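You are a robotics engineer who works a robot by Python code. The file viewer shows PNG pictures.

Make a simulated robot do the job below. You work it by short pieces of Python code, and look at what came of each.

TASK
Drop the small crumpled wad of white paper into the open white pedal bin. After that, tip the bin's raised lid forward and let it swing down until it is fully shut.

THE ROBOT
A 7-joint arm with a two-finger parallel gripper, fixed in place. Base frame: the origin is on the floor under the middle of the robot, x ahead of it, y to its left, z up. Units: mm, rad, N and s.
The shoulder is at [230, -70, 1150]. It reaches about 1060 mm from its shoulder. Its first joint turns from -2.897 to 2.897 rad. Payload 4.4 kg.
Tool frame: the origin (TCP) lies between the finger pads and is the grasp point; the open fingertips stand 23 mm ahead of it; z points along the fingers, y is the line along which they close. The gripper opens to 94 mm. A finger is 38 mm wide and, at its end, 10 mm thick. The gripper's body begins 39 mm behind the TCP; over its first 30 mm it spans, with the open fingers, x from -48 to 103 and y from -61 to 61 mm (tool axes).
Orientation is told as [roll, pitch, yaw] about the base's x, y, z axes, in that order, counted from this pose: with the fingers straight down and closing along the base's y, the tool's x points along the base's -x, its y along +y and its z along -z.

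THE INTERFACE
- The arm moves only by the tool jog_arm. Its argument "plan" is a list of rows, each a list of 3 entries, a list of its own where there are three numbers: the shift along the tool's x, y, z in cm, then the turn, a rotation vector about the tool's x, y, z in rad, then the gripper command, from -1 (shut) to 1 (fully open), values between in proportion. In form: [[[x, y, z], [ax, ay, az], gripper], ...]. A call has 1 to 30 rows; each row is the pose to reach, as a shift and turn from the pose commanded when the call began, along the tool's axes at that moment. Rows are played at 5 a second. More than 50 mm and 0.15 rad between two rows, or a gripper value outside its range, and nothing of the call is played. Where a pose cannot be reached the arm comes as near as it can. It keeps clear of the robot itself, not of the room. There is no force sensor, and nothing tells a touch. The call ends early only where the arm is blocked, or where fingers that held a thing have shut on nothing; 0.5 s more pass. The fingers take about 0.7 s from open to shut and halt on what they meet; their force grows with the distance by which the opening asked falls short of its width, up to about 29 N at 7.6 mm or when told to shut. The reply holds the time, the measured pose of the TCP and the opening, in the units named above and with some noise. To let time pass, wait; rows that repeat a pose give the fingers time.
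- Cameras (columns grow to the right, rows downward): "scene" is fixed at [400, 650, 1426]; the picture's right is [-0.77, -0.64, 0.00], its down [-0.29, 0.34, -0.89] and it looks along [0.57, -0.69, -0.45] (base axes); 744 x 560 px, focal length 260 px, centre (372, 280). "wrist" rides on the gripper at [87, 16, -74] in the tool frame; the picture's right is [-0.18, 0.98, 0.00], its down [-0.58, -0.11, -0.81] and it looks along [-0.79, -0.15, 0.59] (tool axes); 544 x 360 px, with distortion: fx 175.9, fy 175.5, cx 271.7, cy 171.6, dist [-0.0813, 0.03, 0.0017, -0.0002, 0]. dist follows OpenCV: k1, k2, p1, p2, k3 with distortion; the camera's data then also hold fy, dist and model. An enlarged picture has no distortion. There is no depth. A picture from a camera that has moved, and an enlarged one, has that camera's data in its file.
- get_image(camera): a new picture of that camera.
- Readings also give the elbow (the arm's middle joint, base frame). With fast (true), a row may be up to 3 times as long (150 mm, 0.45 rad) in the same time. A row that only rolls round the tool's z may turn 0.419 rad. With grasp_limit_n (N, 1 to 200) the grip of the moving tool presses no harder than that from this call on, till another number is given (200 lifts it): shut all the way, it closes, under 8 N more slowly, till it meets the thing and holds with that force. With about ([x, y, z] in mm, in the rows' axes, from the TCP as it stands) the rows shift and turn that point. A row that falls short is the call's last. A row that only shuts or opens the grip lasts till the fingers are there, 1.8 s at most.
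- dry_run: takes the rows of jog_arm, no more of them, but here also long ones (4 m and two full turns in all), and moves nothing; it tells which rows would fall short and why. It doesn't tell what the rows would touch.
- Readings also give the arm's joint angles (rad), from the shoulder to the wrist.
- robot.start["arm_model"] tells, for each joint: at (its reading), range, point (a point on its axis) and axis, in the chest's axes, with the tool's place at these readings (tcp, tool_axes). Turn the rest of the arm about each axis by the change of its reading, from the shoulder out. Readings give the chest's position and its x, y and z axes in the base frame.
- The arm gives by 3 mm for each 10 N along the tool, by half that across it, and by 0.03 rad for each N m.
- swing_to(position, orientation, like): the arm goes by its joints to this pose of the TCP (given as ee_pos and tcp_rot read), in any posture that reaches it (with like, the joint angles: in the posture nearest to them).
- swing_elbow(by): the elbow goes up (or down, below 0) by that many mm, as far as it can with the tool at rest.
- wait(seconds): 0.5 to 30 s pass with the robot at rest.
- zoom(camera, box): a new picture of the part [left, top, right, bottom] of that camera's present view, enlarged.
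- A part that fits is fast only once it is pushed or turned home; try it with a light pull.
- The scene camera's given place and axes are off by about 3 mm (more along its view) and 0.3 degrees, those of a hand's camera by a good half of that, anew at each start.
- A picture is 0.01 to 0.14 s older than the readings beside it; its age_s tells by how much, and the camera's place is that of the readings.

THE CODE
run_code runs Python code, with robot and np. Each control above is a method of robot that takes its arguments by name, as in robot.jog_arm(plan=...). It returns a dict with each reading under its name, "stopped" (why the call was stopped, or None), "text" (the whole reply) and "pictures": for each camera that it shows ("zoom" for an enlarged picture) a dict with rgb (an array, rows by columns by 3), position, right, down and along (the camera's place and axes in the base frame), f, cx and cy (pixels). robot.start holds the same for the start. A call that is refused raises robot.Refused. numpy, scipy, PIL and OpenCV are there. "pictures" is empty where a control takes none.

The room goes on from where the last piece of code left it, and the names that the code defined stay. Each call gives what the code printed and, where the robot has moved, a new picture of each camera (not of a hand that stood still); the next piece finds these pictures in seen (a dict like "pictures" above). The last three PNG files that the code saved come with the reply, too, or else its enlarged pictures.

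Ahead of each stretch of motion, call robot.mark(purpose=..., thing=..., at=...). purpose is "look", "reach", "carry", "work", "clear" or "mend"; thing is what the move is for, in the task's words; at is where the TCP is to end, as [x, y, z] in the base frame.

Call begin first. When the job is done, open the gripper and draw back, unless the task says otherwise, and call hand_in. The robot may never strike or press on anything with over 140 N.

Request:
begin()

```text
The code runs in /workdir/runs/start0.
t: 0.0
ee_pos: [529.7, 126.8, 1388.8]
tcp_rot: [0.0, 0.0, 0.001]
opening: 93.9
joint angles: [-0.508, -0.209, 0.061, 1.995, 0.012, 1.356, 0.565]
elbow: [179.8, -97.7, 1616.5]
chest position: [231.0, -0.2, 1148.8]
chest axes: [[1.0, 0.0, -0.0009], [0.0, 1.0, 0.0001], [0.0009, -0.0001, 1.0]]
at 0 s; pictures: scene, wrist
```

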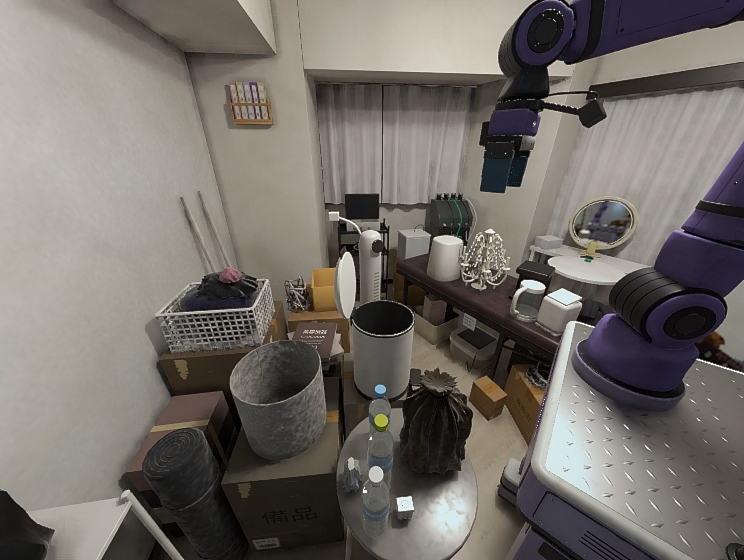

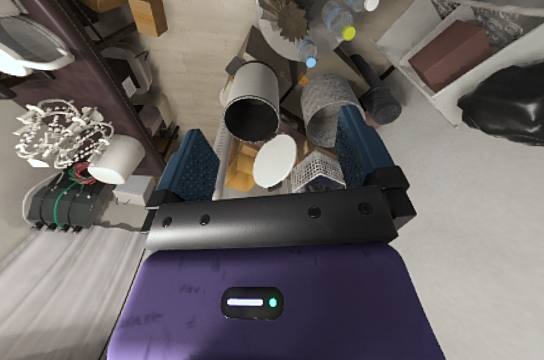

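```python
print(robot.start.keys())
print(robot.start['arm_model'])
from PIL import Image
import cv2
def sv(p,name): Image.fromarray(p['rgb']).save(name)
for k,p in robot.start['pictures'].items():
    print(k,{a:b for a,b in p.items() if a!='rgb'})
z1=robot.zoom(camera='scene',box=[320,360,500,560])['pictures']['zoom']
z2=robot.zoom(camera='scene',box=[300,235,470,415])['pictures']['zoom']
z3=robot.zoom(camera='wrist',box=[200,0,400,200])['pictures']['zoom']
for z in (z1,z2,z3): print(z['rgb'].shape,{a:b for a,b in z.items() if a!='rgb'})
```

```text
dict_keys(['stopped', 'text', 't', 'ee_pos', 'tcp_rot', 'opening', 'joint angles', 'elbow', 'chest position', 'chest axes', 'pictures', 'arm_model'])
{'at': [-0.50807, -0.20892, 0.06126, 1.99421, 0.01309, 1.35595, 0.56531], 'range': [[-2.86234, 2.86234], [-1.46608, 2.05949], [-2.56563, 2.56563], [0.03491, 2.56563], [-2.86234, 2.86234], [-2.00713, 2.00713], [-3.00197, 3.00197]], 'point': [[-0.9, -69.9, -159.5], [-1.1, -69.9, 0.5], [-26.6, -84.0, 137.4], [-51.6, -94.8, 465.4], [64.9, -20.3, 478.2], [297.0, 126.9, 418.4], [297.0, 126.9, 348.4]], 'axis': [[0.0009, -0.0001, -1.0], [-0.4866, 0.8736, -0.0005], [-0.1821, -0.1008, 0.9781], [-0.538, 0.8429, -0.0133], [0.8252, 0.5234, -0.2125], [-0.5357, 0.8444, -0.0006], [0.0009, -0.0001, -1.0]], 'slides': [False, False, False, False, False, False, False], 'tcp': [297.1, 126.9, 241.4], 'tool_axes': [[-1.0, 0.0, -0.0009], [0.0, 1.0, -0.0001], [0.0009, -0.0001, -1.0]]}
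scene {'position': array([ 400.,  650., 1426.]), 'right': array([-0.7693, -0.6389,  0.    ]), 'down': array([-0.2862,  0.3446, -0.8941]), 'along': array([ 0.5713, -0.6878, -0.4479]), 'f': 259.5, 'cx': 372.0, 'cy': 280.0, 'age_s': 0.031}
wrist {'position': array([ 443.4,  142.1, 1464.9]), 'right': array([ 1.838e-01,  9.830e-01, -1.000e-04]), 'down': array([ 0.5832, -0.109 ,  0.805 ]), 'along': array([ 0.7914, -0.148 , -0.5933]), 'f': 175.9, 'cx': 271.7, 'cy': 171.6, 'fy': 175.5, 'dist': array([-0.0813,  0.03  ,  0.0017, -0.0002,  0.    ]), 'model': 'radial', 'age_s': 0.037}
(560, 744, 3) {'position': array([ 400.,  650., 1426.]), 'right': array([-0.7693, -0.6389,  0.    ]), 'down': array([-0.2862,  0.3446, -0.8941]), 'along': array([ 0.5713, -0.6878, -0.4479]), 'f': 726.6, 'cx': 265.6, 'cy': -224.0, 'age_s': 0.031}
(560, 744, 3) {'position': array([ 400.,  650., 1426.]), 'right': array([-0.7693, -0.6389,  0.    ]), 'down': array([-0.2862,  0.3446, -0.8941]), 'along': array([ 0.5713, -0.6878, -0.4479]), 'f': 807.3, 'cx': 331.6, 'cy': 140.0, 'age_s': 0.031}
(358, 544, 3) {'position': array([ 443.4,  142.1, 1464.9]), 'right': array([ 1.838e-01,  9.830e-01, -1.000e-04]), 'down': array([ 0.5832, -0.109 ,  0.805 ]), 'along': array([ 0.7914, -0.148 , -0.5933]), 'f': 296.6, 'cx': 221.4, 'cy': 308.7, 'age_s': 0.037}
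at 0 s; pictures: 002_zoom.png, 003_zoom.png, 004_zoom.png
```

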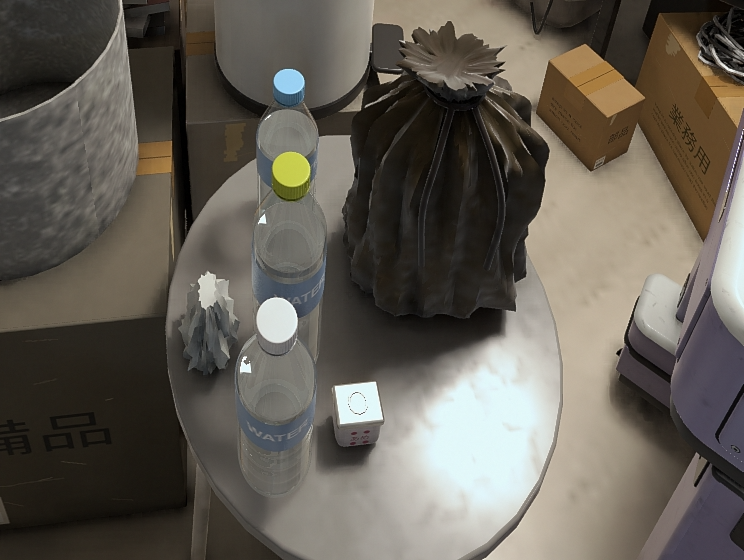

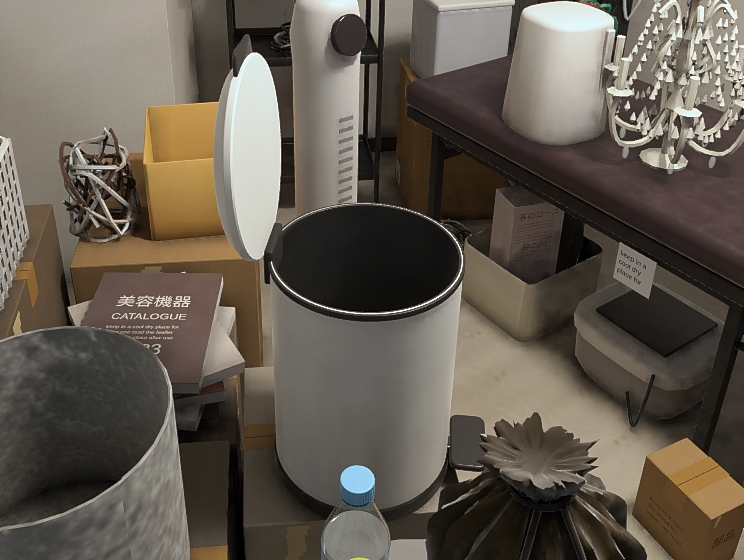

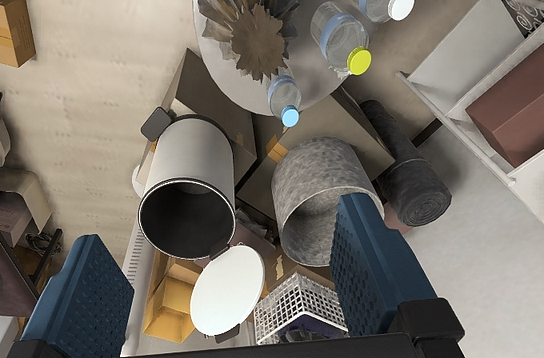

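```python
z4=robot.zoom(camera='scene',box=[320,430,420,540])['pictures']['zoom']
z5=robot.zoom(camera='wrist',box=[270,0,400,86])['pictures']['zoom']
z6=robot.zoom(camera='wrist',box=[195,85,345,195])['pictures']['zoom']
```

```text
at 0 s; pictures: 005_zoom.png, 006_zoom.png, 007_zoom.png
```

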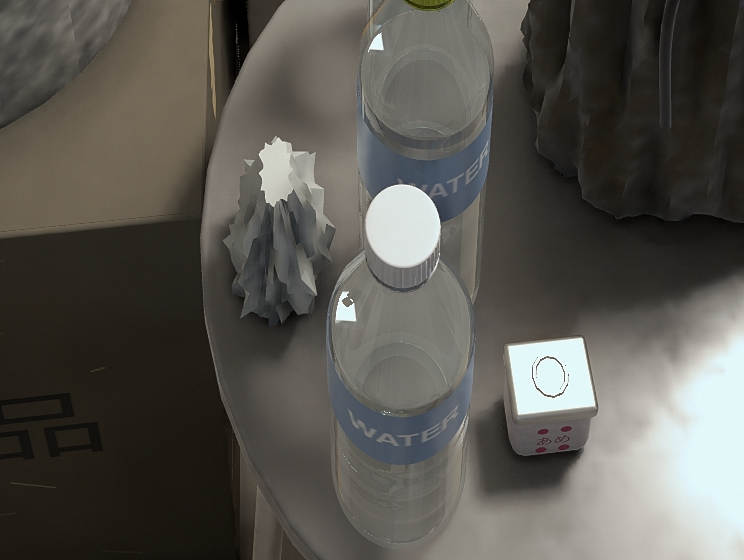

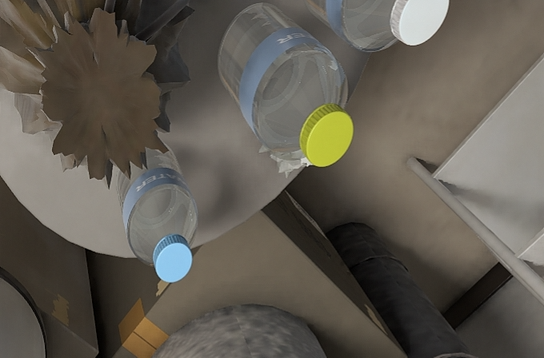

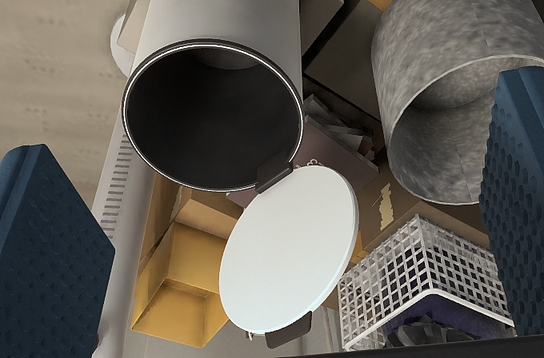

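```python
np.set_printoptions(precision=1,suppress=True)
def ray(p,u,v):
    if 'dist' in p:
        K=np.array([[p['f'],0,p['cx']],[0,p['fy'],p['cy']],[0,0,1]])
        x,y=cv2.undistortPoints(np.array([[[u,v]]],float),K,np.array(p['dist']))[0,0]
    else: x,y=(u-p['cx'])/p['f'],(v-p['cy'])/p['f']
    d=np.array(p['right'])*x+np.array(p['down'])*y+np.array(p['along'])
    return np.array(p['position'],float),d/np.linalg.norm(d)
def tri(*rs):
    A=np.zeros((3,3));b=np.zeros(3)
    for o,d in rs:
        M=np.eye(3)-np.outer(d,d);A+=M;b+=M@o
    x=np.linalg.solve(A,b)
    return x,np.array([np.linalg.norm(np.cross(x-o,d)) for o,d in rs])
def proj(p,X):
    X=np.atleast_2d(X)-p['position']
    c=np.stack([X@p['right'],X@p['down'],X@p['along']],1)
    if 'dist' in p:
        K=np.array([[p['f'],0,p['cx']],[0,p['fy'],p['cy']],[0,0,1]])
        return cv2.projectPoints(c,np.zeros(3),np.zeros(3),K,np.array(p['dist']))[0][:,0]
    return np.stack([c[:,0]/c[:,2]*p['f']+p['cx'],c[:,1]/c[:,2]*p['f']+p['cy']],1)
def onz(r,z):
    o,d=r; return o+d*(z-o[2])/d[2]
print('blue',tri(ray(z1,289,82),ray(z5,174,262)))
print('yellow',tri(ray(z1,291,168),ray(z5,329,138)))
print('white',tri(ray(z4,402,222),ray(z5,424,17)))
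print('bag',tri(ray(z1,452,60),ray(z5,100,95)))
print('wad top?',tri(ray(z4,276,172),ray(z5,305,160)))
print('tab',tri(ray(z2,241,47),ray(z6,291,341)))
print('hinge',tri(ray(z2,272,242),ray(z6,275,180)))
print('pedal',tri(ray(z2,467,440),ray(z3,156,124)))
for z in (700,720,740,760,780,800):
    print(z,onz(ray(z4,276,172),z),onz(ray(z4,276,290),z))
```

```text
blue (array([714.5, 231.5, 813. ]), array([2., 2.]))
yellow (array([632.4, 334.1, 865. ]), array([2.6, 2.6]))
white (array([590.5, 405.6, 807.1]), array([1.6, 1.6]))
bag (array([572. , 172.4, 894.7]), array([2.5, 2.5]))
wad top? (array([702.4, 375.6, 670.1]), array([1.4, 1.4]))
tab (array([1035. ,   48.1, 1110.9]), array([1.8, 1.8]))
hinge (array([1012.5,   31.8,  845.1]), array([0.4, 0.4]))
pedal (array([ 777.4, -109.4,  536.8]), array([5., 5.]))
700 [689.  386.5 700. ] [653.2 423.9 700. ]
720 [681.1 393.8 720. ] [646.2 430.1 720. ]
740 [673.1 401.  740. ] [639.2 436.3 740. ]
760 [665.2 408.3 760. ] [632.3 442.6 760. ]
780 [657.2 415.6 780. ] [625.3 448.8 780. ]
800 [649.2 422.8 800. ] [618.3 455.  800. ]
at 0 s; pictures: none, as the robot has not moved
```

```python
from scipy.optimize import least_squares
def fitcirc(obs,x0):
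    def f(x):
        return [np.linalg.norm(onz(ray(p,u,v),x[2])[:2]-x[:2])-x[3] for p,pts in obs for u,v in pts]
    r=least_squares(f,x0);return r.x,r.fun
tab,res=fitcirc([(z1,[(167,335),(180,265),(210,195),(250,160),(563,385),(555,320),(220,480),(185,410)]),(z5,[(100,255),(200,242),(260,208),(300,168),(50,228),(10,186)])],[600,300,600,200]);print(tab,res)
rim,res=fitcirc([(z2,[(272,260),(300,301),(360,315),(420,305),(463,265),(440,222),(370,204),(310,213)]),(z6,[(124,110),(150,62),(205,46),(260,62),(301,120),(215,190),(160,172)])],[900,0,840,110]);print(rim,res)
z7=robot.zoom(camera='scene',box=[315,245,395,335])['pictures']['zoom']
z8=robot.zoom(camera='scene',box=[330,450,375,500])['pictures']['zoom']
z9=robot.zoom(camera='wrist',box=[240,125,310,195])['pictures']['zoom']
```

```text
[598.5 255.2 595.4 196.9] [ 3.9 -0.3  6.1  4.6  0.5  0.2  0.3 -0.4  0.1 -5.7 -3.  -2.7 -1.9 -1.8]
[908.1 -33.4 839.  121.2] [ 0.   5.3  0.8 -3.7 -1.5  3.8  0.2  2.   0.8  1.3  0.1 -1.6 -1.5 -4.2
 -1.9]
at 0 s; pictures: 008_zoom.png, 009_zoom.png, 010_zoom.png
```

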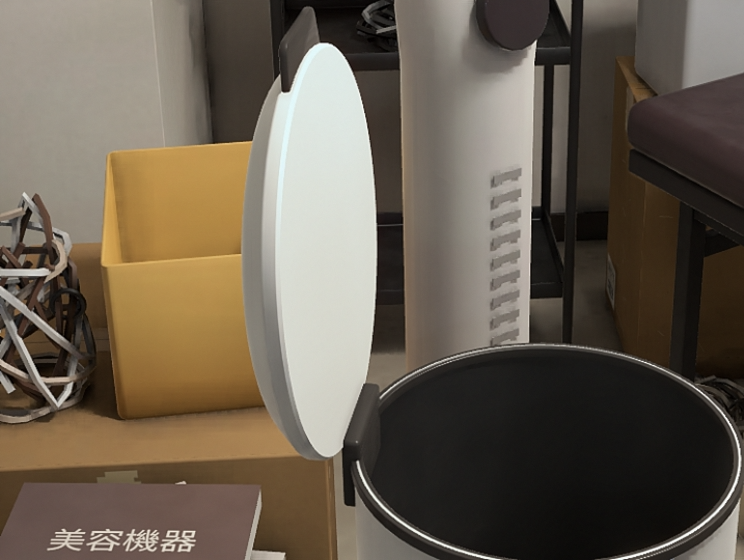

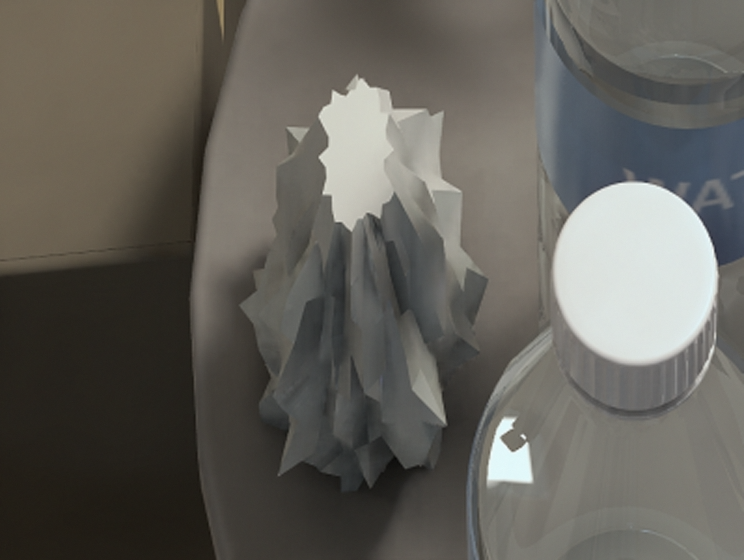

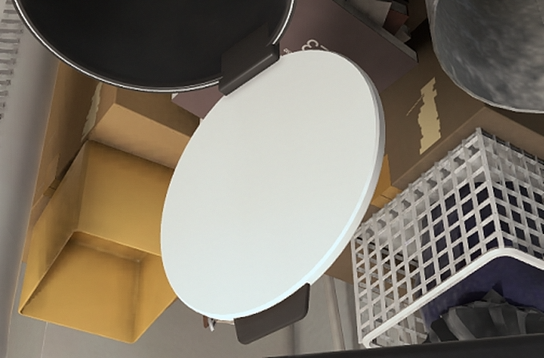

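```python
for z in (640,650,660,670,680): print('top',z,onz(ray(z8,357,152),z))
for z in (595,605): print('base',z,onz(ray(z8,355,400),z),onz(ray(z8,352,490),z),onz(ray(z8,262,410),z),onz(ray(z8,440,440),z))
print('mid',onz(ray(z8,240,305),630),onz(ray(z8,487,280),630))
# lid inner face circle
obs=[(z7,[(323,43),(300,70),(285,140),(277,240),(281,340),(297,420),(323,457),(350,425),(369,340),(377,230),(370,130),(350,70)]),(z9,[(310,52),(360,72),(379,130),(360,205),(315,275),(230,319),(180,295),(161,230),(175,165),(205,115)])]
def f(x):
    c=x[:3];n=np.array([np.cos(x[3])*np.cos(x[4]),np.sin(x[3])*np.cos(x[4]),np.sin(x[4])])
    a=np.cross(n,[0,0,1]);a/=np.linalg.norm(a);b=np.cross(n,a)
    t=np.linspace(0,2*np.pi,3000)
    P=c+x[5]*(np.outer(np.cos(t),a)+np.outer(np.sin(t),b))
    out=[]
    for p,pts in obs:
        q=proj(p,P)
        out+=[np.min(np.linalg.norm(q-np.array(pt),axis=1)) for pt in pts]
    return out
r=least_squares(f,[1022,40,975,0.55,-0.1,120],diff_step=1e-3);lid=r.x
print(lid[:3],np.degrees(lid[3:5]),lid[5],r.fun)
print('tab corners',tri(ray(z7,311,8),ray(z9,240,343)),tri(ray(z7,283,45),ray(z9,307,315)))
print('hinge ends',tri(ray(z7,373,385),ray(z9,223,92)),tri(ray(z7,352,440),ray(z9,279,57)))
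print(robot.start['text'])
```

```text
top 640 [713.3 364.3 640. ]
top 650 [709.3 367.9 650. ]
top 660 [705.3 371.6 660. ]
top 670 [701.3 375.2 670. ]
top 680 [697.3 378.8 680. ]
base 595 [692.2 389.3 595. ] [679.7 403.4 595. ] [708.4 405.5 595. ] [670.3 382.1 595. ]
base 605 [688.7 392.4 605. ] [676.3 406.3 605. ] [704.6 408.4 605. ] [667.1 385.4 605. ]
mid [715.2 403.7 630. ] [672.7 361.3 630. ]
[1023.6   37.4  968. ] [32.  -4.1] 125.26536130644321 [1.  1.8 1.1 1.1 0.4 0.3 1.1 3.2 2.7 0.5 2.5 1.2 0.8 0.5 0.8 0.9 1.6 0.3
 3.3 0.1 3.2 3.4]
tab corners (array([1053.7,   16.2, 1110. ]), array([0.8, 0.8])) (array([1016.2,   75.2, 1112.9]), array([0.6, 0.6]))
hinge ends (array([1025.8,    2.9,  852.6]), array([1.2, 1.2])) (array([987.4,  62.9, 857.8]), array([1.1, 1.1]))
t: 0.0
ee_pos: [529.7, 126.8, 1388.8]
tcp_rot: [0.0, 0.0, 0.001]
opening: 93.9
joint angles: [-0.508, -0.209, 0.061, 1.995, 0.012, 1.356, 0.565]
elbow: [179.8, -97.7, 1616.5]
chest position: [231.0, -0.2, 1148.8]
chest axes: [[1.0, 0.0, -0.0009], [0.0, 1.0, 0.0001], [0.0009, -0.0001, 1.0]]
at 0 s; pictures: none, as the robot has not moved
```

```python
g1=robot.zoom(camera='scene',box=[440,0,680,200])['pictures']['zoom']
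g2=robot.zoom(camera='scene',box=[200,320,420,560])['pictures']['zoom']
g3=robot.zoom(camera='wrist',box=[280,20,420,160])['pictures']['zoom']
am=robot.start['arm_model'];CP=np.array(robot.start['chest position']);CA=np.array(robot.start['chest axes'])
for p in am['point']+[am['tcp']]:
    P=CP+np.array(p)@CA
    print(P,proj(g1,P),(P-g1['position'])@g1['along'])
print(g1['f'])
```

```text
[230.  -70.1 989.3] [[ 568.7 1017.7]] 593.7286274969999
[ 229.9  -70.1 1149.3] [[668.1 850.7]] 522.043558875
[ 204.5  -84.2 1286.2] [[832.8 669.1]] 455.926036964
[ 179.8  -95.  1614.2] [[1396.6  -86. ]] 302.34219054600004
[ 296.3  -20.5 1626.9] [[1029.1 -103.5]] 311.9755077660001
[ 528.4  126.7 1566.9] [[308.1 110.5]] 370.16660609900003
[ 528.3  126.7 1496.9] [[272.1 276.4]] 401.47879959900007
[ 528.3  126.7 1389.9] [[226.6 485.2]] 449.39889426
726.6
at 0 s; pictures: 011_zoom.png, 012_zoom.png, 013_zoom.png
```

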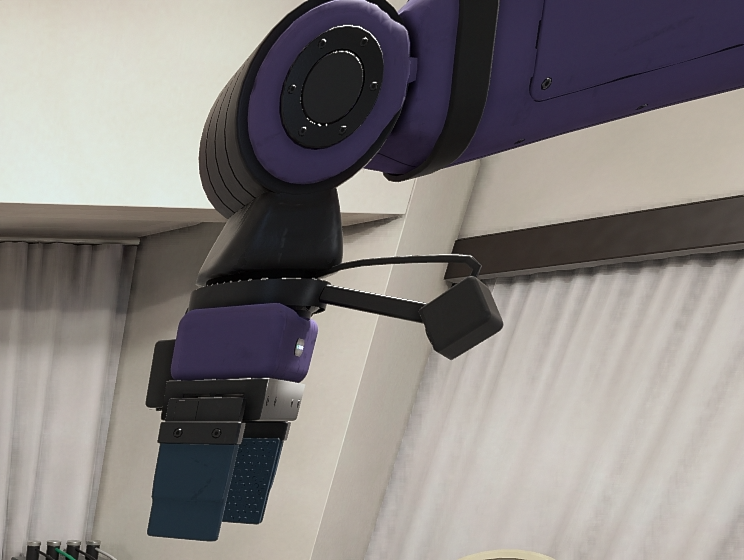

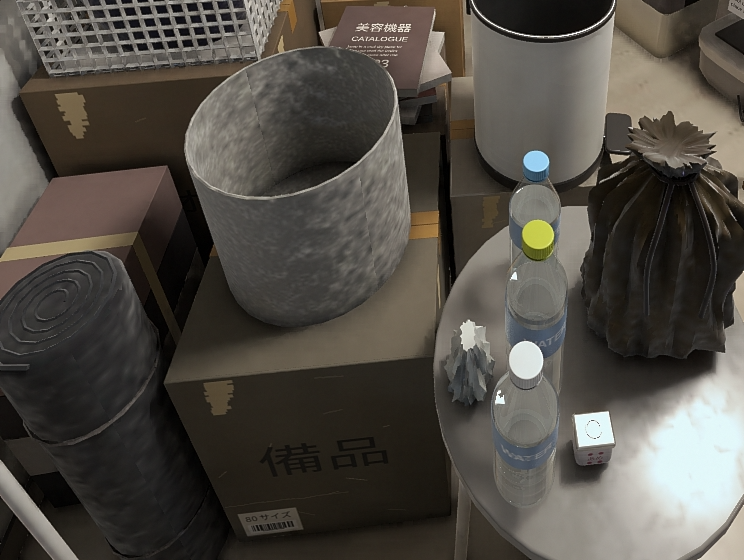

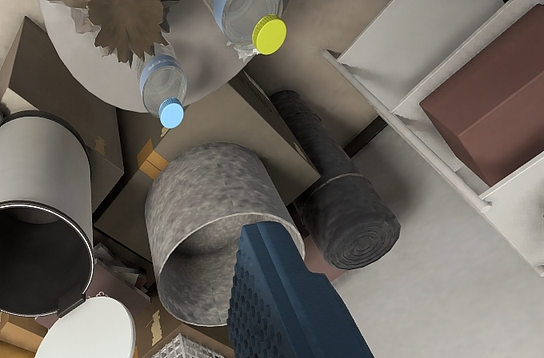

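```python
bas,res=fitcirc([(g2,[(186,140),(205,180),(262,198),(330,180),(385,130),(397,90),(370,52),(320,46),(250,65),(205,105)]),(g3,[(157,285),(175,243),(210,219),(245,212),(280,222),(175,316),(210,326)])],[1000,350,800,150]);print('basket',bas,res)
print('box corner',tri(ray(g2,165,381),ray(g3,319,175)))
print('roll',tri(ray(g2,57,305),ray(g3,368,243)))
print('box corner2',onz(ray(g2,434,357),540))
# bottle radii
for nm,p,l,r_,c in [('yellow',z4,(357,130),(494,110),(632,334)),('white',z4,(327,370),(476,360),(590,406)),('blue',z1,(257,145),(319,145),(714,231))]:
    out=[]
    for q in (l,r_):
        o,d=ray(p,*q); n=np.array([-d[1],d[0]]);n/=np.linalg.norm(n); out.append(n@(np.array(c)-o[:2]))
    print(nm,out)
def box_pts(lo,hi):
    return np.array([[x,y,z] for x in (lo[0],hi[0]) for y in (lo[1],hi[1]) for z in (lo[2],hi[2])],float)
from scipy.spatial.transform import Rotation as Rot
R0=np.diag([-1.,1,-1]);T0=np.array(robot.start['ee_pos'])
im=g1['rgb'].copy()
def drawbox(im,p,lo,hi,R,T,col):
    q=proj(p,box_pts(lo,hi)@R.T+T)
    for i in range(8):
        for b in (1,2,4):
            if not i&b: cv2.line(im,tuple(map(int,q[i])),tuple(map(int,q[i|b])),col,1)
boxes=[((-19,47,-39),(19,62,23)),((-19,-62,-39),(19,-47,23)),((-30,-61,-62),(30,61,-39)),((-48,-40,-95),(34,40,-50)),((-38,-38,-135),(38,38,-95)),((72,-4,-102),(112,38,-62))]
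for lo,hi in boxes: drawbox(im,g1,lo,hi,R0,T0,(0,255,0))
ax=np.array(am['axis'][5]);c=CP+np.array(am['point'][5])@CA
a=np.cross(ax,[0,0,1]);b=np.cross(ax,a);t=np.linspace(0,6.283,50)
for s in (-50,50):
    q=proj(g1,c+s*ax+45*(np.outer(np.cos(t),a)+np.outer(np.sin(t),b)));cv2.polylines(im,[q.astype(np.int32)],True,(255,0,0))
e=CP+np.array(am['point'][4])@CA;d=(e-c)/np.linalg.norm(e-c);b=np.cross(d,ax)
for s in (70,130,190):
    q=proj(g1,c+s*d+45*(np.outer(np.cos(t),ax)+np.outer(np.sin(t),b)));cv2.polylines(im,[q.astype(np.int32)],True,(255,255,0))
Image.fromarray(im).save('m.png')
```

```text
basket [1059.8  349.4  767.9  143.9] [ 4.2  0.   0.3 -2.9 -7.7 -3.2  4.8  0.2  2.8 -1.6 -0.5  5.1  6.5  3.2
 -3.8 -4.6 -2.9]
box corner (array([1039.9,  611.5,  492.3]), array([4.8, 4.8]))
roll (array([1101.3,  667.3,  674.4]), array([0.2, 0.2]))
box corner2 [769.  375.9 540. ]
yellow [np.float64(-36.064365125515444), np.float64(31.624776869163444)]
white [np.float64(-34.982070402529985), np.float64(32.70419770146151)]
blue [np.float64(-35.466010719450516), np.float64(31.276968913468885)]
at 0 s; pictures: m.png
```

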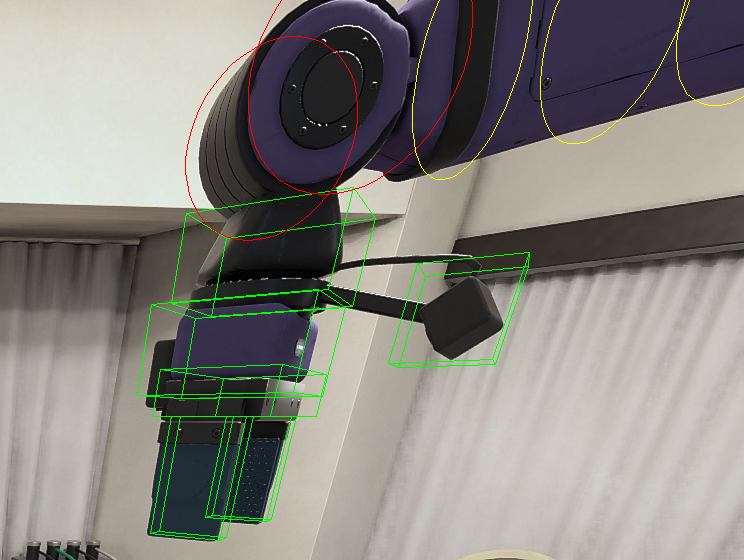

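```python
AT=np.array(am['at']);RG=np.array(am['range']);PT=CP+np.array(am['point'])@CA;AX=np.array(am['axis'])@CA;AX/=np.linalg.norm(AX,axis=1)[:,None]
TCP0=CP+np.array(am['tcp'])@CA;TA0=(np.array(am['tool_axes'])@CA).T
def rod(a,t):
    K=np.array([[0,-a[2],a[1]],[a[2],0,-a[0]],[-a[1],a[0],0]]);return np.eye(3)+np.sin(t)*K+(1-np.cos(t))*K@K
def fk(q):
    R=np.eye(3);t=np.zeros(3);P=[];A=[]
    for i in range(7):
        P.append(R@PT[i]+t);A.append(R@AX[i])
        Ri=rod(AX[i],q[i]-AT[i]);t=R@(PT[i]-Ri@PT[i])+t;R=R@Ri
    return R@TCP0+t,R@TA0,np.array(P),np.array(A)
def ik(T,R,q,n=60):
    q=np.array(q,float)
    for _ in range(n):
        t,r,P,A=fk(q);e=np.r_[(T-t)/300,Rot.from_matrix(R@r.T).as_rotvec()]
        if np.linalg.norm(e)<1e-4:break
        J=np.vstack([np.cross(A,t-P).T/300,A.T]);dq=J.T@np.linalg.solve(J@J.T+1e-4*np.eye(6),e)
        q=np.clip(q+dq*min(1,0.2/np.abs(dq).max()),RG[:,0],RG[:,1])
    return q,np.linalg.norm(e)
def grid(lo,hi,s=12):
    g=np.stack(np.meshgrid(*[np.linspace(l,h,max(2,int((h-l)/s)+2)) for l,h in zip(lo,hi)]),-1).reshape(-1,3)
    return g[((g==lo)|(g==hi)).any(1)]
BODY=np.vstack([grid(*b) for b in boxes[2:]]+[grid((30,0,-112),(100,30,-88))])
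def fing(op): return np.vstack([grid((-19,op/2,-39),(19,op/2+14,0)),grid((-19,-op/2-14,-39),(19,-op/2,0)),grid((-19,op/2,0),(19,op/2+11,23)),grid((-19,-op/2-11,0),(19,-op/2,23))])
def cyl(X,c,r,top):
    a=np.linalg.norm(X[:,:2]-c,axis=1)-r;b=X[:,2]-top
    return np.hypot(np.maximum(a,0),np.maximum(b,0))+np.minimum(np.maximum(a,b),0)
OB={'yel':[((632,334),35,815),((632,334),26,838),((632,334),17,866)],'whi':[((590,406),35,757),((590,406),26,780),((590,406),17,808)],'blu':[((714,231),35,763),((714,231),26,786),((714,231),17,814)],'bag':[((572,172),105,830),((572,172),60,900)],'bas':[((1060,349),148,772)],'tab':[((598,255),198,597)],'bin':[((908,-33),127,845)]}
def sd(X,skip=()): return {k:np.min([cyl(X,*c) for c in v],0) for k,v in OB.items() if k not in skip}
def clear(q,op=94,skip=()):
    t,r,P,A=fk(q);out={}
    th=np.linspace(0,6.28,16);a=np.cross(A[5],A[6]);b=A[6]
    W=np.vstack([P[5]+s*A[5]+rr*(np.outer(np.cos(th),a)+np.outer(np.sin(th),b)) for s,rr in((-50,25),(-50,45),(-25,45),(0,45),(25,45),(50,45),(50,25))])
    F=np.linspace(P[5],P[4],15)
    for nm,X,rad in (('fing',fing(op)@r.T+t,0),('body',BODY@r.T+t,0),('wrist',W,0),('fore',F,55),('up',np.vstack([np.linspace(P[4],P[3],5),np.linspace(P[3],P[2],8)]),75)):
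        d=sd(X,skip);k=min(d,key=lambda k:d[k].min());out[nm]=(round(d[k].min()-rad),k)
    return out
def ori(az,tilt,roll):
    # hand leans toward azimuth az; roll 0 => tool x points up/inward
    u=np.array([np.cos(az),np.sin(az),0]);z=-(u*np.sin(tilt)+np.array([0,0,np.cos(tilt)]))
    y=np.array([-u[1],u[0],0]);x=np.cross(y,z)
    return np.stack([x,y,z],1)@rod([0,0,1],roll)
q0=np.array(robot.start['joint angles'])
def follow(q,T1,R1,n=12):
    t,r,_,_=fk(q);rv=Rot.from_matrix(r.T@R1).as_rotvec()
    for s in np.linspace(0,1,n+1)[1:]:
        q,e=ik(t+(T1-t)*s,r@Rot.from_rotvec(rv*s).as_matrix(),q,8)
    return q,e
G=np.array([695,383,635.])
res=[]
for az in range(-30,121,15):
  for tilt in (20,30,40,50,60):
    q,e=follow(q0,G,ori(np.radians(az),np.radians(tilt),0))
    for roll in (0,-45,45,-90,90,180):
        qq=q.copy();qq[6]+=np.radians(roll)
        c=clear(qq,94);res.append((min(v[0] for k,v in c.items() if k!='fing'),az,tilt,roll,round(e,3),c,qq))
res.sort(key=lambda r:-r[0])
for r in [r for r in res if r[4]<0.01 and r[5]['fing'][0]>3][:30]: print(r[:6],np.round(r[6],2).tolist())
```

```text
(34, 15, 40, 180, np.float64(0.0), {'fing': (8, 'tab'), 'body': (34, 'yel'), 'wrist': (49, 'bas'), 'fore': (36, 'yel'), 'up': (54, 'bag')}) [-0.63, 1.66, 0.17, 0.82, 0.09, 1.31, 3.49]
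(28, 30, 30, 180, np.float64(0.0), {'fing': (9, 'tab'), 'body': (28, 'yel'), 'wrist': (86, 'bas'), 'fore': (30, 'yel'), 'up': (81, 'yel')}) [-0.67, 1.58, 0.16, 0.96, -0.08, 1.12, 3.38]
(24, 30, 40, 180, np.float64(0.0), {'fing': (8, 'tab'), 'body': (40, 'yel'), 'wrist': (68, 'bas'), 'fore': (24, 'yel'), 'up': (46, 'yel')}) [-0.67, 1.68, 0.16, 0.75, -0.04, 1.39, 3.35]
(24, 45, 30, 180, np.float64(0.0), {'fing': (9, 'tab'), 'body': (24, 'whi'), 'wrist': (77, 'whi'), 'fore': (26, 'yel'), 'up': (76, 'yel')}) [-0.7, 1.59, 0.16, 0.95, -0.2, 1.14, 3.23]
(22, 15, 30, 180, np.float64(0.0), {'fing': (9, 'tab'), 'body': (22, 'yel'), 'wrist': (71, 'bas'), 'fore': (36, 'yel'), 'up': (81, 'bag')}) [-0.63, 1.57, 0.16, 1.0, 0.05, 1.06, 3.52]
(16, 30, 20, 180, np.float64(0.0), {'fing': (10, 'tab'), 'body': (16, 'yel'), 'wrist': (58, 'yel'), 'fore': (24, 'yel'), 'up': (98, 'bag')}) [-0.67, 1.51, 0.15, 1.13, -0.12, 0.86, 3.42]
(16, 45, 20, 180, np.float64(0.0), {'fing': (10, 'tab'), 'body': (16, 'yel'), 'wrist': (57, 'whi'), 'fore': (21, 'yel'), 'up': (100, 'bag')}) [-0.69, 1.51, 0.16, 1.12, -0.23, 0.88, 3.26]
(16, 45, 40, 180, np.float64(0.0), {'fing': (8, 'tab'), 'body': (32, 'whi'), 'wrist': (97, 'whi'), 'fore': (16, 'yel'), 'up': (40, 'yel')}) [-0.71, 1.69, 0.16, 0.73, -0.18, 1.43, 3.2]
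(14, 60, 30, 180, np.float64(0.0), {'fing': (9, 'tab'), 'body': (14, 'whi'), 'wrist': (63, 'whi'), 'fore': (22, 'yel'), 'up': (77, 'yel')}) [-0.73, 1.58, 0.16, 0.97, -0.33, 1.14, 3.08]
(14, 60, 40, 180, np.float64(0.0), {'fing': (8, 'tab'), 'body': (19, 'whi'), 'wrist': (82, 'whi'), 'fore': (14, 'yel'), 'up': (42, 'yel')}) [-0.75, 1.68, 0.15, 0.76, -0.32, 1.41, 3.05]
(11, 15, 20, 180, np.float64(0.0), {'fing': (10, 'tab'), 'body': (11, 'yel'), 'wrist': (56, 'yel'), 'fore': (26, 'yel'), 'up': (98, 'bag')}) [-0.64, 1.5, 0.15, 1.15, -0.02, 0.81, 3.57]
(10, 60, 20, 180, np.float64(0.0), {'fing': (9, 'whi'), 'body': (10, 'whi'), 'wrist': (46, 'whi'), 'fore': (18, 'yel'), 'up': (102, 'bag')}) [-0.71, 1.51, 0.16, 1.13, -0.34, 0.88, 3.1]
(8, 15, 50, 0, np.float64(0.0), {'fing': (9, 'tab'), 'body': (21, 'yel'), 'wrist': (29, 'bas'), 'fore': (22, 'yel'), 'up': (8, 'bag')}) [-0.63, 1.79, 0.18, 0.57, 0.14, 1.6, 0.35]
(8, 15, 50, 180, np.float64(0.0), {'fing': (9, 'tab'), 'body': (38, 'tab'), 'wrist': (29, 'bas'), 'fore': (22, 'yel'), 'up': (8, 'bag')}) [-0.63, 1.79, 0.18, 0.57, 0.14, 1.6, 3.49]
(4, 15, 40, 0, np.float64(0.0), {'fing': (8, 'tab'), 'body': (4, 'yel'), 'wrist': (49, 'bas'), 'fore': (36, 'yel'), 'up': (54, 'bag')}) [-0.63, 1.66, 0.17, 0.82, 0.09, 1.31, 0.35]
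(-1, 30, 40, 0, np.float64(0.0), {'fing': (8, 'tab'), 'body': (-1, 'yel'), 'wrist': (68, 'bas'), 'fore': (24, 'yel'), 'up': (46, 'yel')}) [-0.67, 1.68, 0.16, 0.75, -0.04, 1.39, 0.21]
(-2, 45, 40, 0, np.float64(0.0), {'fing': (8, 'tab'), 'body': (-2, 'yel'), 'wrist': (97, 'whi'), 'fore': (16, 'yel'), 'up': (40, 'yel')}) [-0.71, 1.69, 0.16, 0.73, -0.18, 1.43, 0.06]
(-7, 15, 30, 0, np.float64(0.0), {'fing': (9, 'tab'), 'body': (-7, 'yel'), 'wrist': (71, 'bas'), 'fore': (36, 'yel'), 'up': (81, 'bag')}) [-0.63, 1.57, 0.16, 1.0, 0.05, 1.06, 0.38]
(-7, 60, 40, 0, np.float64(0.0), {'fing': (8, 'tab'), 'body': (-7, 'yel'), 'wrist': (82, 'whi'), 'fore': (14, 'yel'), 'up': (42, 'yel')}) [-0.75, 1.68, 0.15, 0.76, -0.32, 1.41, -0.09]
(-11, 30, 50, 0, np.float64(0.0), {'fing': (9, 'tab'), 'body': (20, 'yel'), 'wrist': (54, 'bas'), 'fore': (-6, 'yel'), 'up': (-11, 'bag')}) [-0.69, 1.85, 0.17, 0.42, -0.01, 1.73, 0.2]
(-11, 30, 50, 180, np.float64(0.0), {'fing': (9, 'tab'), 'body': (40, 'tab'), 'wrist': (54, 'bas'), 'fore': (-6, 'yel'), 'up': (-11, 'bag')}) [-0.69, 1.85, 0.17, 0.42, -0.01, 1.73, 3.34]
(-18, 60, 50, 0, np.float64(0.0), {'fing': (9, 'tab'), 'body': (15, 'yel'), 'wrist': (102, 'whi'), 'fore': (-18, 'yel'), 'up': (-11, 'yel')}) [-0.79, 1.84, 0.15, 0.44, -0.32, 1.73, -0.14]
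(-18, 60, 50, 180, np.float64(0.0), {'fing': (9, 'tab'), 'body': (25, 'whi'), 'wrist': (102, 'whi'), 'fore': (-18, 'yel'), 'up': (-11, 'yel')}) [-0.79, 1.84, 0.15, 0.44, -0.32, 1.73, 3.0]
(-19, 15, 20, 0, np.float64(0.0), {'fing': (10, 'tab'), 'body': (-19, 'whi'), 'wrist': (56, 'yel'), 'fore': (26, 'yel'), 'up': (98, 'bag')}) [-0.64, 1.5, 0.15, 1.15, -0.02, 0.81, 0.43]
(-20, 30, 30, 0, np.float64(0.0), {'fing': (9, 'tab'), 'body': (-20, 'yel'), 'wrist': (86, 'bas'), 'fore': (30, 'yel'), 'up': (81, 'yel')}) [-0.67, 1.58, 0.16, 0.96, -0.08, 1.12, 0.23]
(-21, 45, 30, 0, np.float64(0.0), {'fing': (9, 'tab'), 'body': (-21, 'yel'), 'wrist': (77, 'whi'), 'fore': (26, 'yel'), 'up': (76, 'yel')}) [-0.7, 1.59, 0.16, 0.95, -0.2, 1.14, 0.09]
(-24, 45, 50, 0, np.float64(0.0), {'fing': (8, 'whi'), 'body': (20, 'yel'), 'wrist': (91, 'bas'), 'fore': (-24, 'yel'), 'up': (-21, 'yel')}) [-0.75, 1.88, 0.16, 0.35, -0.17, 1.79, 0.02]
(-24, 45, 50, 180, np.float64(0.0), {'fing': (8, 'whi'), 'body': (40, 'whi'), 'wrist': (91, 'bas'), 'fore': (-24, 'yel'), 'up': (-21, 'yel')}) [-0.75, 1.88, 0.16, 0.35, -0.17, 1.79, 3.16]
(-27, 60, 30, 0, np.float64(0.0), {'fing': (9, 'tab'), 'body': (-27, 'yel'), 'wrist': (63, 'whi'), 'fore': (22, 'yel'), 'up': (77, 'yel')}) [-0.73, 1.58, 0.16, 0.97, -0.33, 1.14, -0.06]
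(-28, 30, 20, 0, np.float64(0.0), {'fing': (10, 'tab'), 'body': (-28, 'yel'), 'wrist': (58, 'yel'), 'fore': (24, 'yel'), 'up': (98, 'bag')}) [-0.67, 1.51, 0.15, 1.13, -0.12, 0.86, 0.27]
at 0 s; pictures: none, as the robot has not moved
```

```python
res=[]
for az in range(0,61,10):
  for tilt in (25,30,35,40):
    for j3 in (-0.6,-0.3,0,0.3,0.6):
      q,e=ik(G,ori(np.radians(az),np.radians(tilt),0),[-0.7+j3*0.5,1.58,j3,0.96,0,1.1,0.2])
      for roll in (-180,-165,165):
        qq=q.copy();qq[6]+=np.radians(roll)
        if abs(qq[6])>2.92 or e>0.01: continue
        c=clear(qq,94);res.append((min(v[0] for k,v in c.items() if k!='fing'),az,tilt,roll,c,qq))
res.sort(key=lambda r:-r[0])
for r in res[:25]: print(r[:5],np.round(r[5],2).tolist())
def rows(poses,T,R):
    return [[(R.T@(t-T)/10).tolist(),Rot.from_matrix(R.T@r).as_rotvec().tolist(),float(g)] for t,r,g in poses]
Rg=ori(np.radians(20),np.radians(35),np.pi)
ps=[(T0+(np.array([800,420,950])-T0)*s,ori(np.radians(20*s),np.radians(20*s),-np.pi*s),1) for s in np.linspace(0,1,6)[1:]]+[(G,Rg,1)]
d=robot.dry_run(plan=rows(ps,T0,R0));print(d)
```

```text
(36, 20, 40, -180, {'fing': (8, 'tab'), 'body': (36, 'yel'), 'wrist': (53, 'bas'), 'fore': (37, 'yel'), 'up': (45, 'bag')}) [-0.57, 1.69, 0.34, 0.79, -0.15, 1.35, -2.75]
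(33, 20, 40, -180, {'fing': (8, 'tab'), 'body': (36, 'yel'), 'wrist': (53, 'bas'), 'fore': (33, 'yel'), 'up': (50, 'bag')}) [-0.62, 1.67, 0.22, 0.79, -0.01, 1.34, -2.81]
(32, 30, 35, -180, {'fing': (8, 'tab'), 'body': (34, 'yel'), 'wrist': (77, 'bas'), 'fore': (32, 'yel'), 'up': (60, 'bag')}) [-0.6, 1.64, 0.32, 0.87, -0.24, 1.26, -2.84]
(31, 10, 40, -180, {'fing': (7, 'yel'), 'body': (31, 'yel'), 'wrist': (46, 'bas'), 'fore': (32, 'yel'), 'up': (59, 'yel')}) [-0.69, 1.64, -0.01, 0.85, 0.35, 1.3, -2.83]
(31, 10, 40, -180, {'fing': (7, 'yel'), 'body': (31, 'yel'), 'wrist': (46, 'bas'), 'fore': (38, 'yel'), 'up': (58, 'bag')}) [-0.64, 1.64, 0.12, 0.85, 0.2, 1.28, -2.77]
(31, 10, 40, -180, {'fing': (7, 'yel'), 'body': (31, 'yel'), 'wrist': (45, 'bas'), 'fore': (43, 'yel'), 'up': (54, 'bag')}) [-0.58, 1.65, 0.24, 0.85, 0.06, 1.27, -2.71]
(31, 10, 40, -180, {'fing': (7, 'yel'), 'body': (31, 'yel'), 'wrist': (44, 'bas'), 'fore': (48, 'yel'), 'up': (50, 'bag')}) [-0.53, 1.67, 0.36, 0.85, -0.08, 1.28, -2.65]
(30, 20, 35, -180, {'fing': (8, 'tab'), 'body': (30, 'yel'), 'wrist': (63, 'bas'), 'fore': (32, 'yel'), 'up': (70, 'yel')}) [-0.68, 1.61, 0.09, 0.9, 0.12, 1.21, -2.87]
(30, 20, 35, -180, {'fing': (8, 'tab'), 'body': (30, 'yel'), 'wrist': (63, 'bas'), 'fore': (36, 'yel'), 'up': (67, 'bag')}) [-0.62, 1.62, 0.21, 0.9, -0.03, 1.21, -2.8]
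(30, 20, 35, -180, {'fing': (8, 'tab'), 'body': (30, 'yel'), 'wrist': (64, 'bas'), 'fore': (39, 'yel'), 'up': (62, 'bag')}) [-0.57, 1.64, 0.33, 0.9, -0.17, 1.22, -2.74]
(30, 20, 40, -165, {'fing': (1, 'tab'), 'body': (30, 'yel'), 'wrist': (53, 'bas'), 'fore': (33, 'yel'), 'up': (50, 'bag')}) [-0.62, 1.67, 0.22, 0.79, -0.01, 1.34, -2.55]
(30, 20, 40, -165, {'fing': (1, 'tab'), 'body': (30, 'yel'), 'wrist': (53, 'bas'), 'fore': (37, 'yel'), 'up': (45, 'bag')}) [-0.57, 1.69, 0.34, 0.79, -0.15, 1.35, -2.49]
(29, 20, 40, -180, {'fing': (8, 'tab'), 'body': (36, 'yel'), 'wrist': (54, 'bas'), 'fore': (29, 'yel'), 'up': (53, 'yel')}) [-0.67, 1.67, 0.1, 0.79, 0.13, 1.35, -2.87]
(29, 20, 40, -165, {'fing': (1, 'tab'), 'body': (30, 'yel'), 'wrist': (54, 'bas'), 'fore': (29, 'yel'), 'up': (53, 'yel')}) [-0.67, 1.67, 0.1, 0.79, 0.13, 1.35, -2.6]
(29, 30, 35, -180, {'fing': (8, 'tab'), 'body': (34, 'yel'), 'wrist': (76, 'bas'), 'fore': (29, 'yel'), 'up': (65, 'yel')}) [-0.65, 1.63, 0.2, 0.87, -0.1, 1.25, -2.9]
(28, 30, 30, -180, {'fing': (9, 'tab'), 'body': (28, 'yel'), 'wrist': (86, 'bas'), 'fore': (31, 'yel'), 'up': (80, 'bag')}) [-0.65, 1.58, 0.18, 0.96, -0.11, 1.12, -2.89]
(28, 30, 30, -180, {'fing': (9, 'tab'), 'body': (28, 'yel'), 'wrist': (85, 'yel'), 'fore': (33, 'yel'), 'up': (74, 'bag')}) [-0.6, 1.6, 0.3, 0.96, -0.25, 1.13, -2.82]
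(28, 30, 35, -165, {'fing': (0, 'tab'), 'body': (28, 'yel'), 'wrist': (76, 'bas'), 'fore': (29, 'yel'), 'up': (65, 'yel')}) [-0.65, 1.63, 0.2, 0.87, -0.1, 1.25, -2.64]
(28, 30, 35, -165, {'fing': (0, 'tab'), 'body': (28, 'yel'), 'wrist': (77, 'bas'), 'fore': (32, 'yel'), 'up': (60, 'bag')}) [-0.6, 1.64, 0.32, 0.87, -0.24, 1.26, -2.58]
(27, 30, 35, -165, {'fing': (0, 'tab'), 'body': (28, 'yel'), 'wrist': (75, 'bas'), 'fore': (27, 'yel'), 'up': (64, 'yel')}) [-0.71, 1.62, 0.07, 0.87, 0.04, 1.25, -2.7]
(27, 30, 40, -180, {'fing': (8, 'tab'), 'body': (40, 'yel'), 'wrist': (68, 'bas'), 'fore': (27, 'yel'), 'up': (43, 'bag')}) [-0.61, 1.7, 0.33, 0.75, -0.23, 1.4, -2.86]
(27, 30, 40, -165, {'fing': (-1, 'tab'), 'body': (34, 'yel'), 'wrist': (68, 'bas'), 'fore': (27, 'yel'), 'up': (43, 'bag')}) [-0.61, 1.7, 0.33, 0.75, -0.23, 1.4, -2.6]
(26, 10, 40, -180, {'fing': (7, 'yel'), 'body': (31, 'yel'), 'wrist': (47, 'bas'), 'fore': (26, 'yel'), 'up': (54, 'yel')}) [-0.75, 1.65, -0.14, 0.85, 0.5, 1.33, -2.89]
(26, 40, 30, -165, {'fing': (1, 'tab'), 'body': (26, 'yel'), 'wrist': (82, 'whi'), 'fore': (26, 'yel'), 'up': (78, 'yel')}) [-0.74, 1.58, 0.06, 0.95, -0.03, 1.13, -2.81]
(26, 40, 30, -165, {'fing': (1, 'tab'), 'body': (26, 'yel'), 'wrist': (81, 'whi'), 'fore': (27, 'yel'), 'up': (77, 'yel')}) [-0.68, 1.59, 0.17, 0.95, -0.18, 1.14, -2.74]
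{'stopped': None, 'text': 'every row is in reach', 'every row is in reach': '', 'pictures': {}}
at 0 s; pictures: scene, wrist
```

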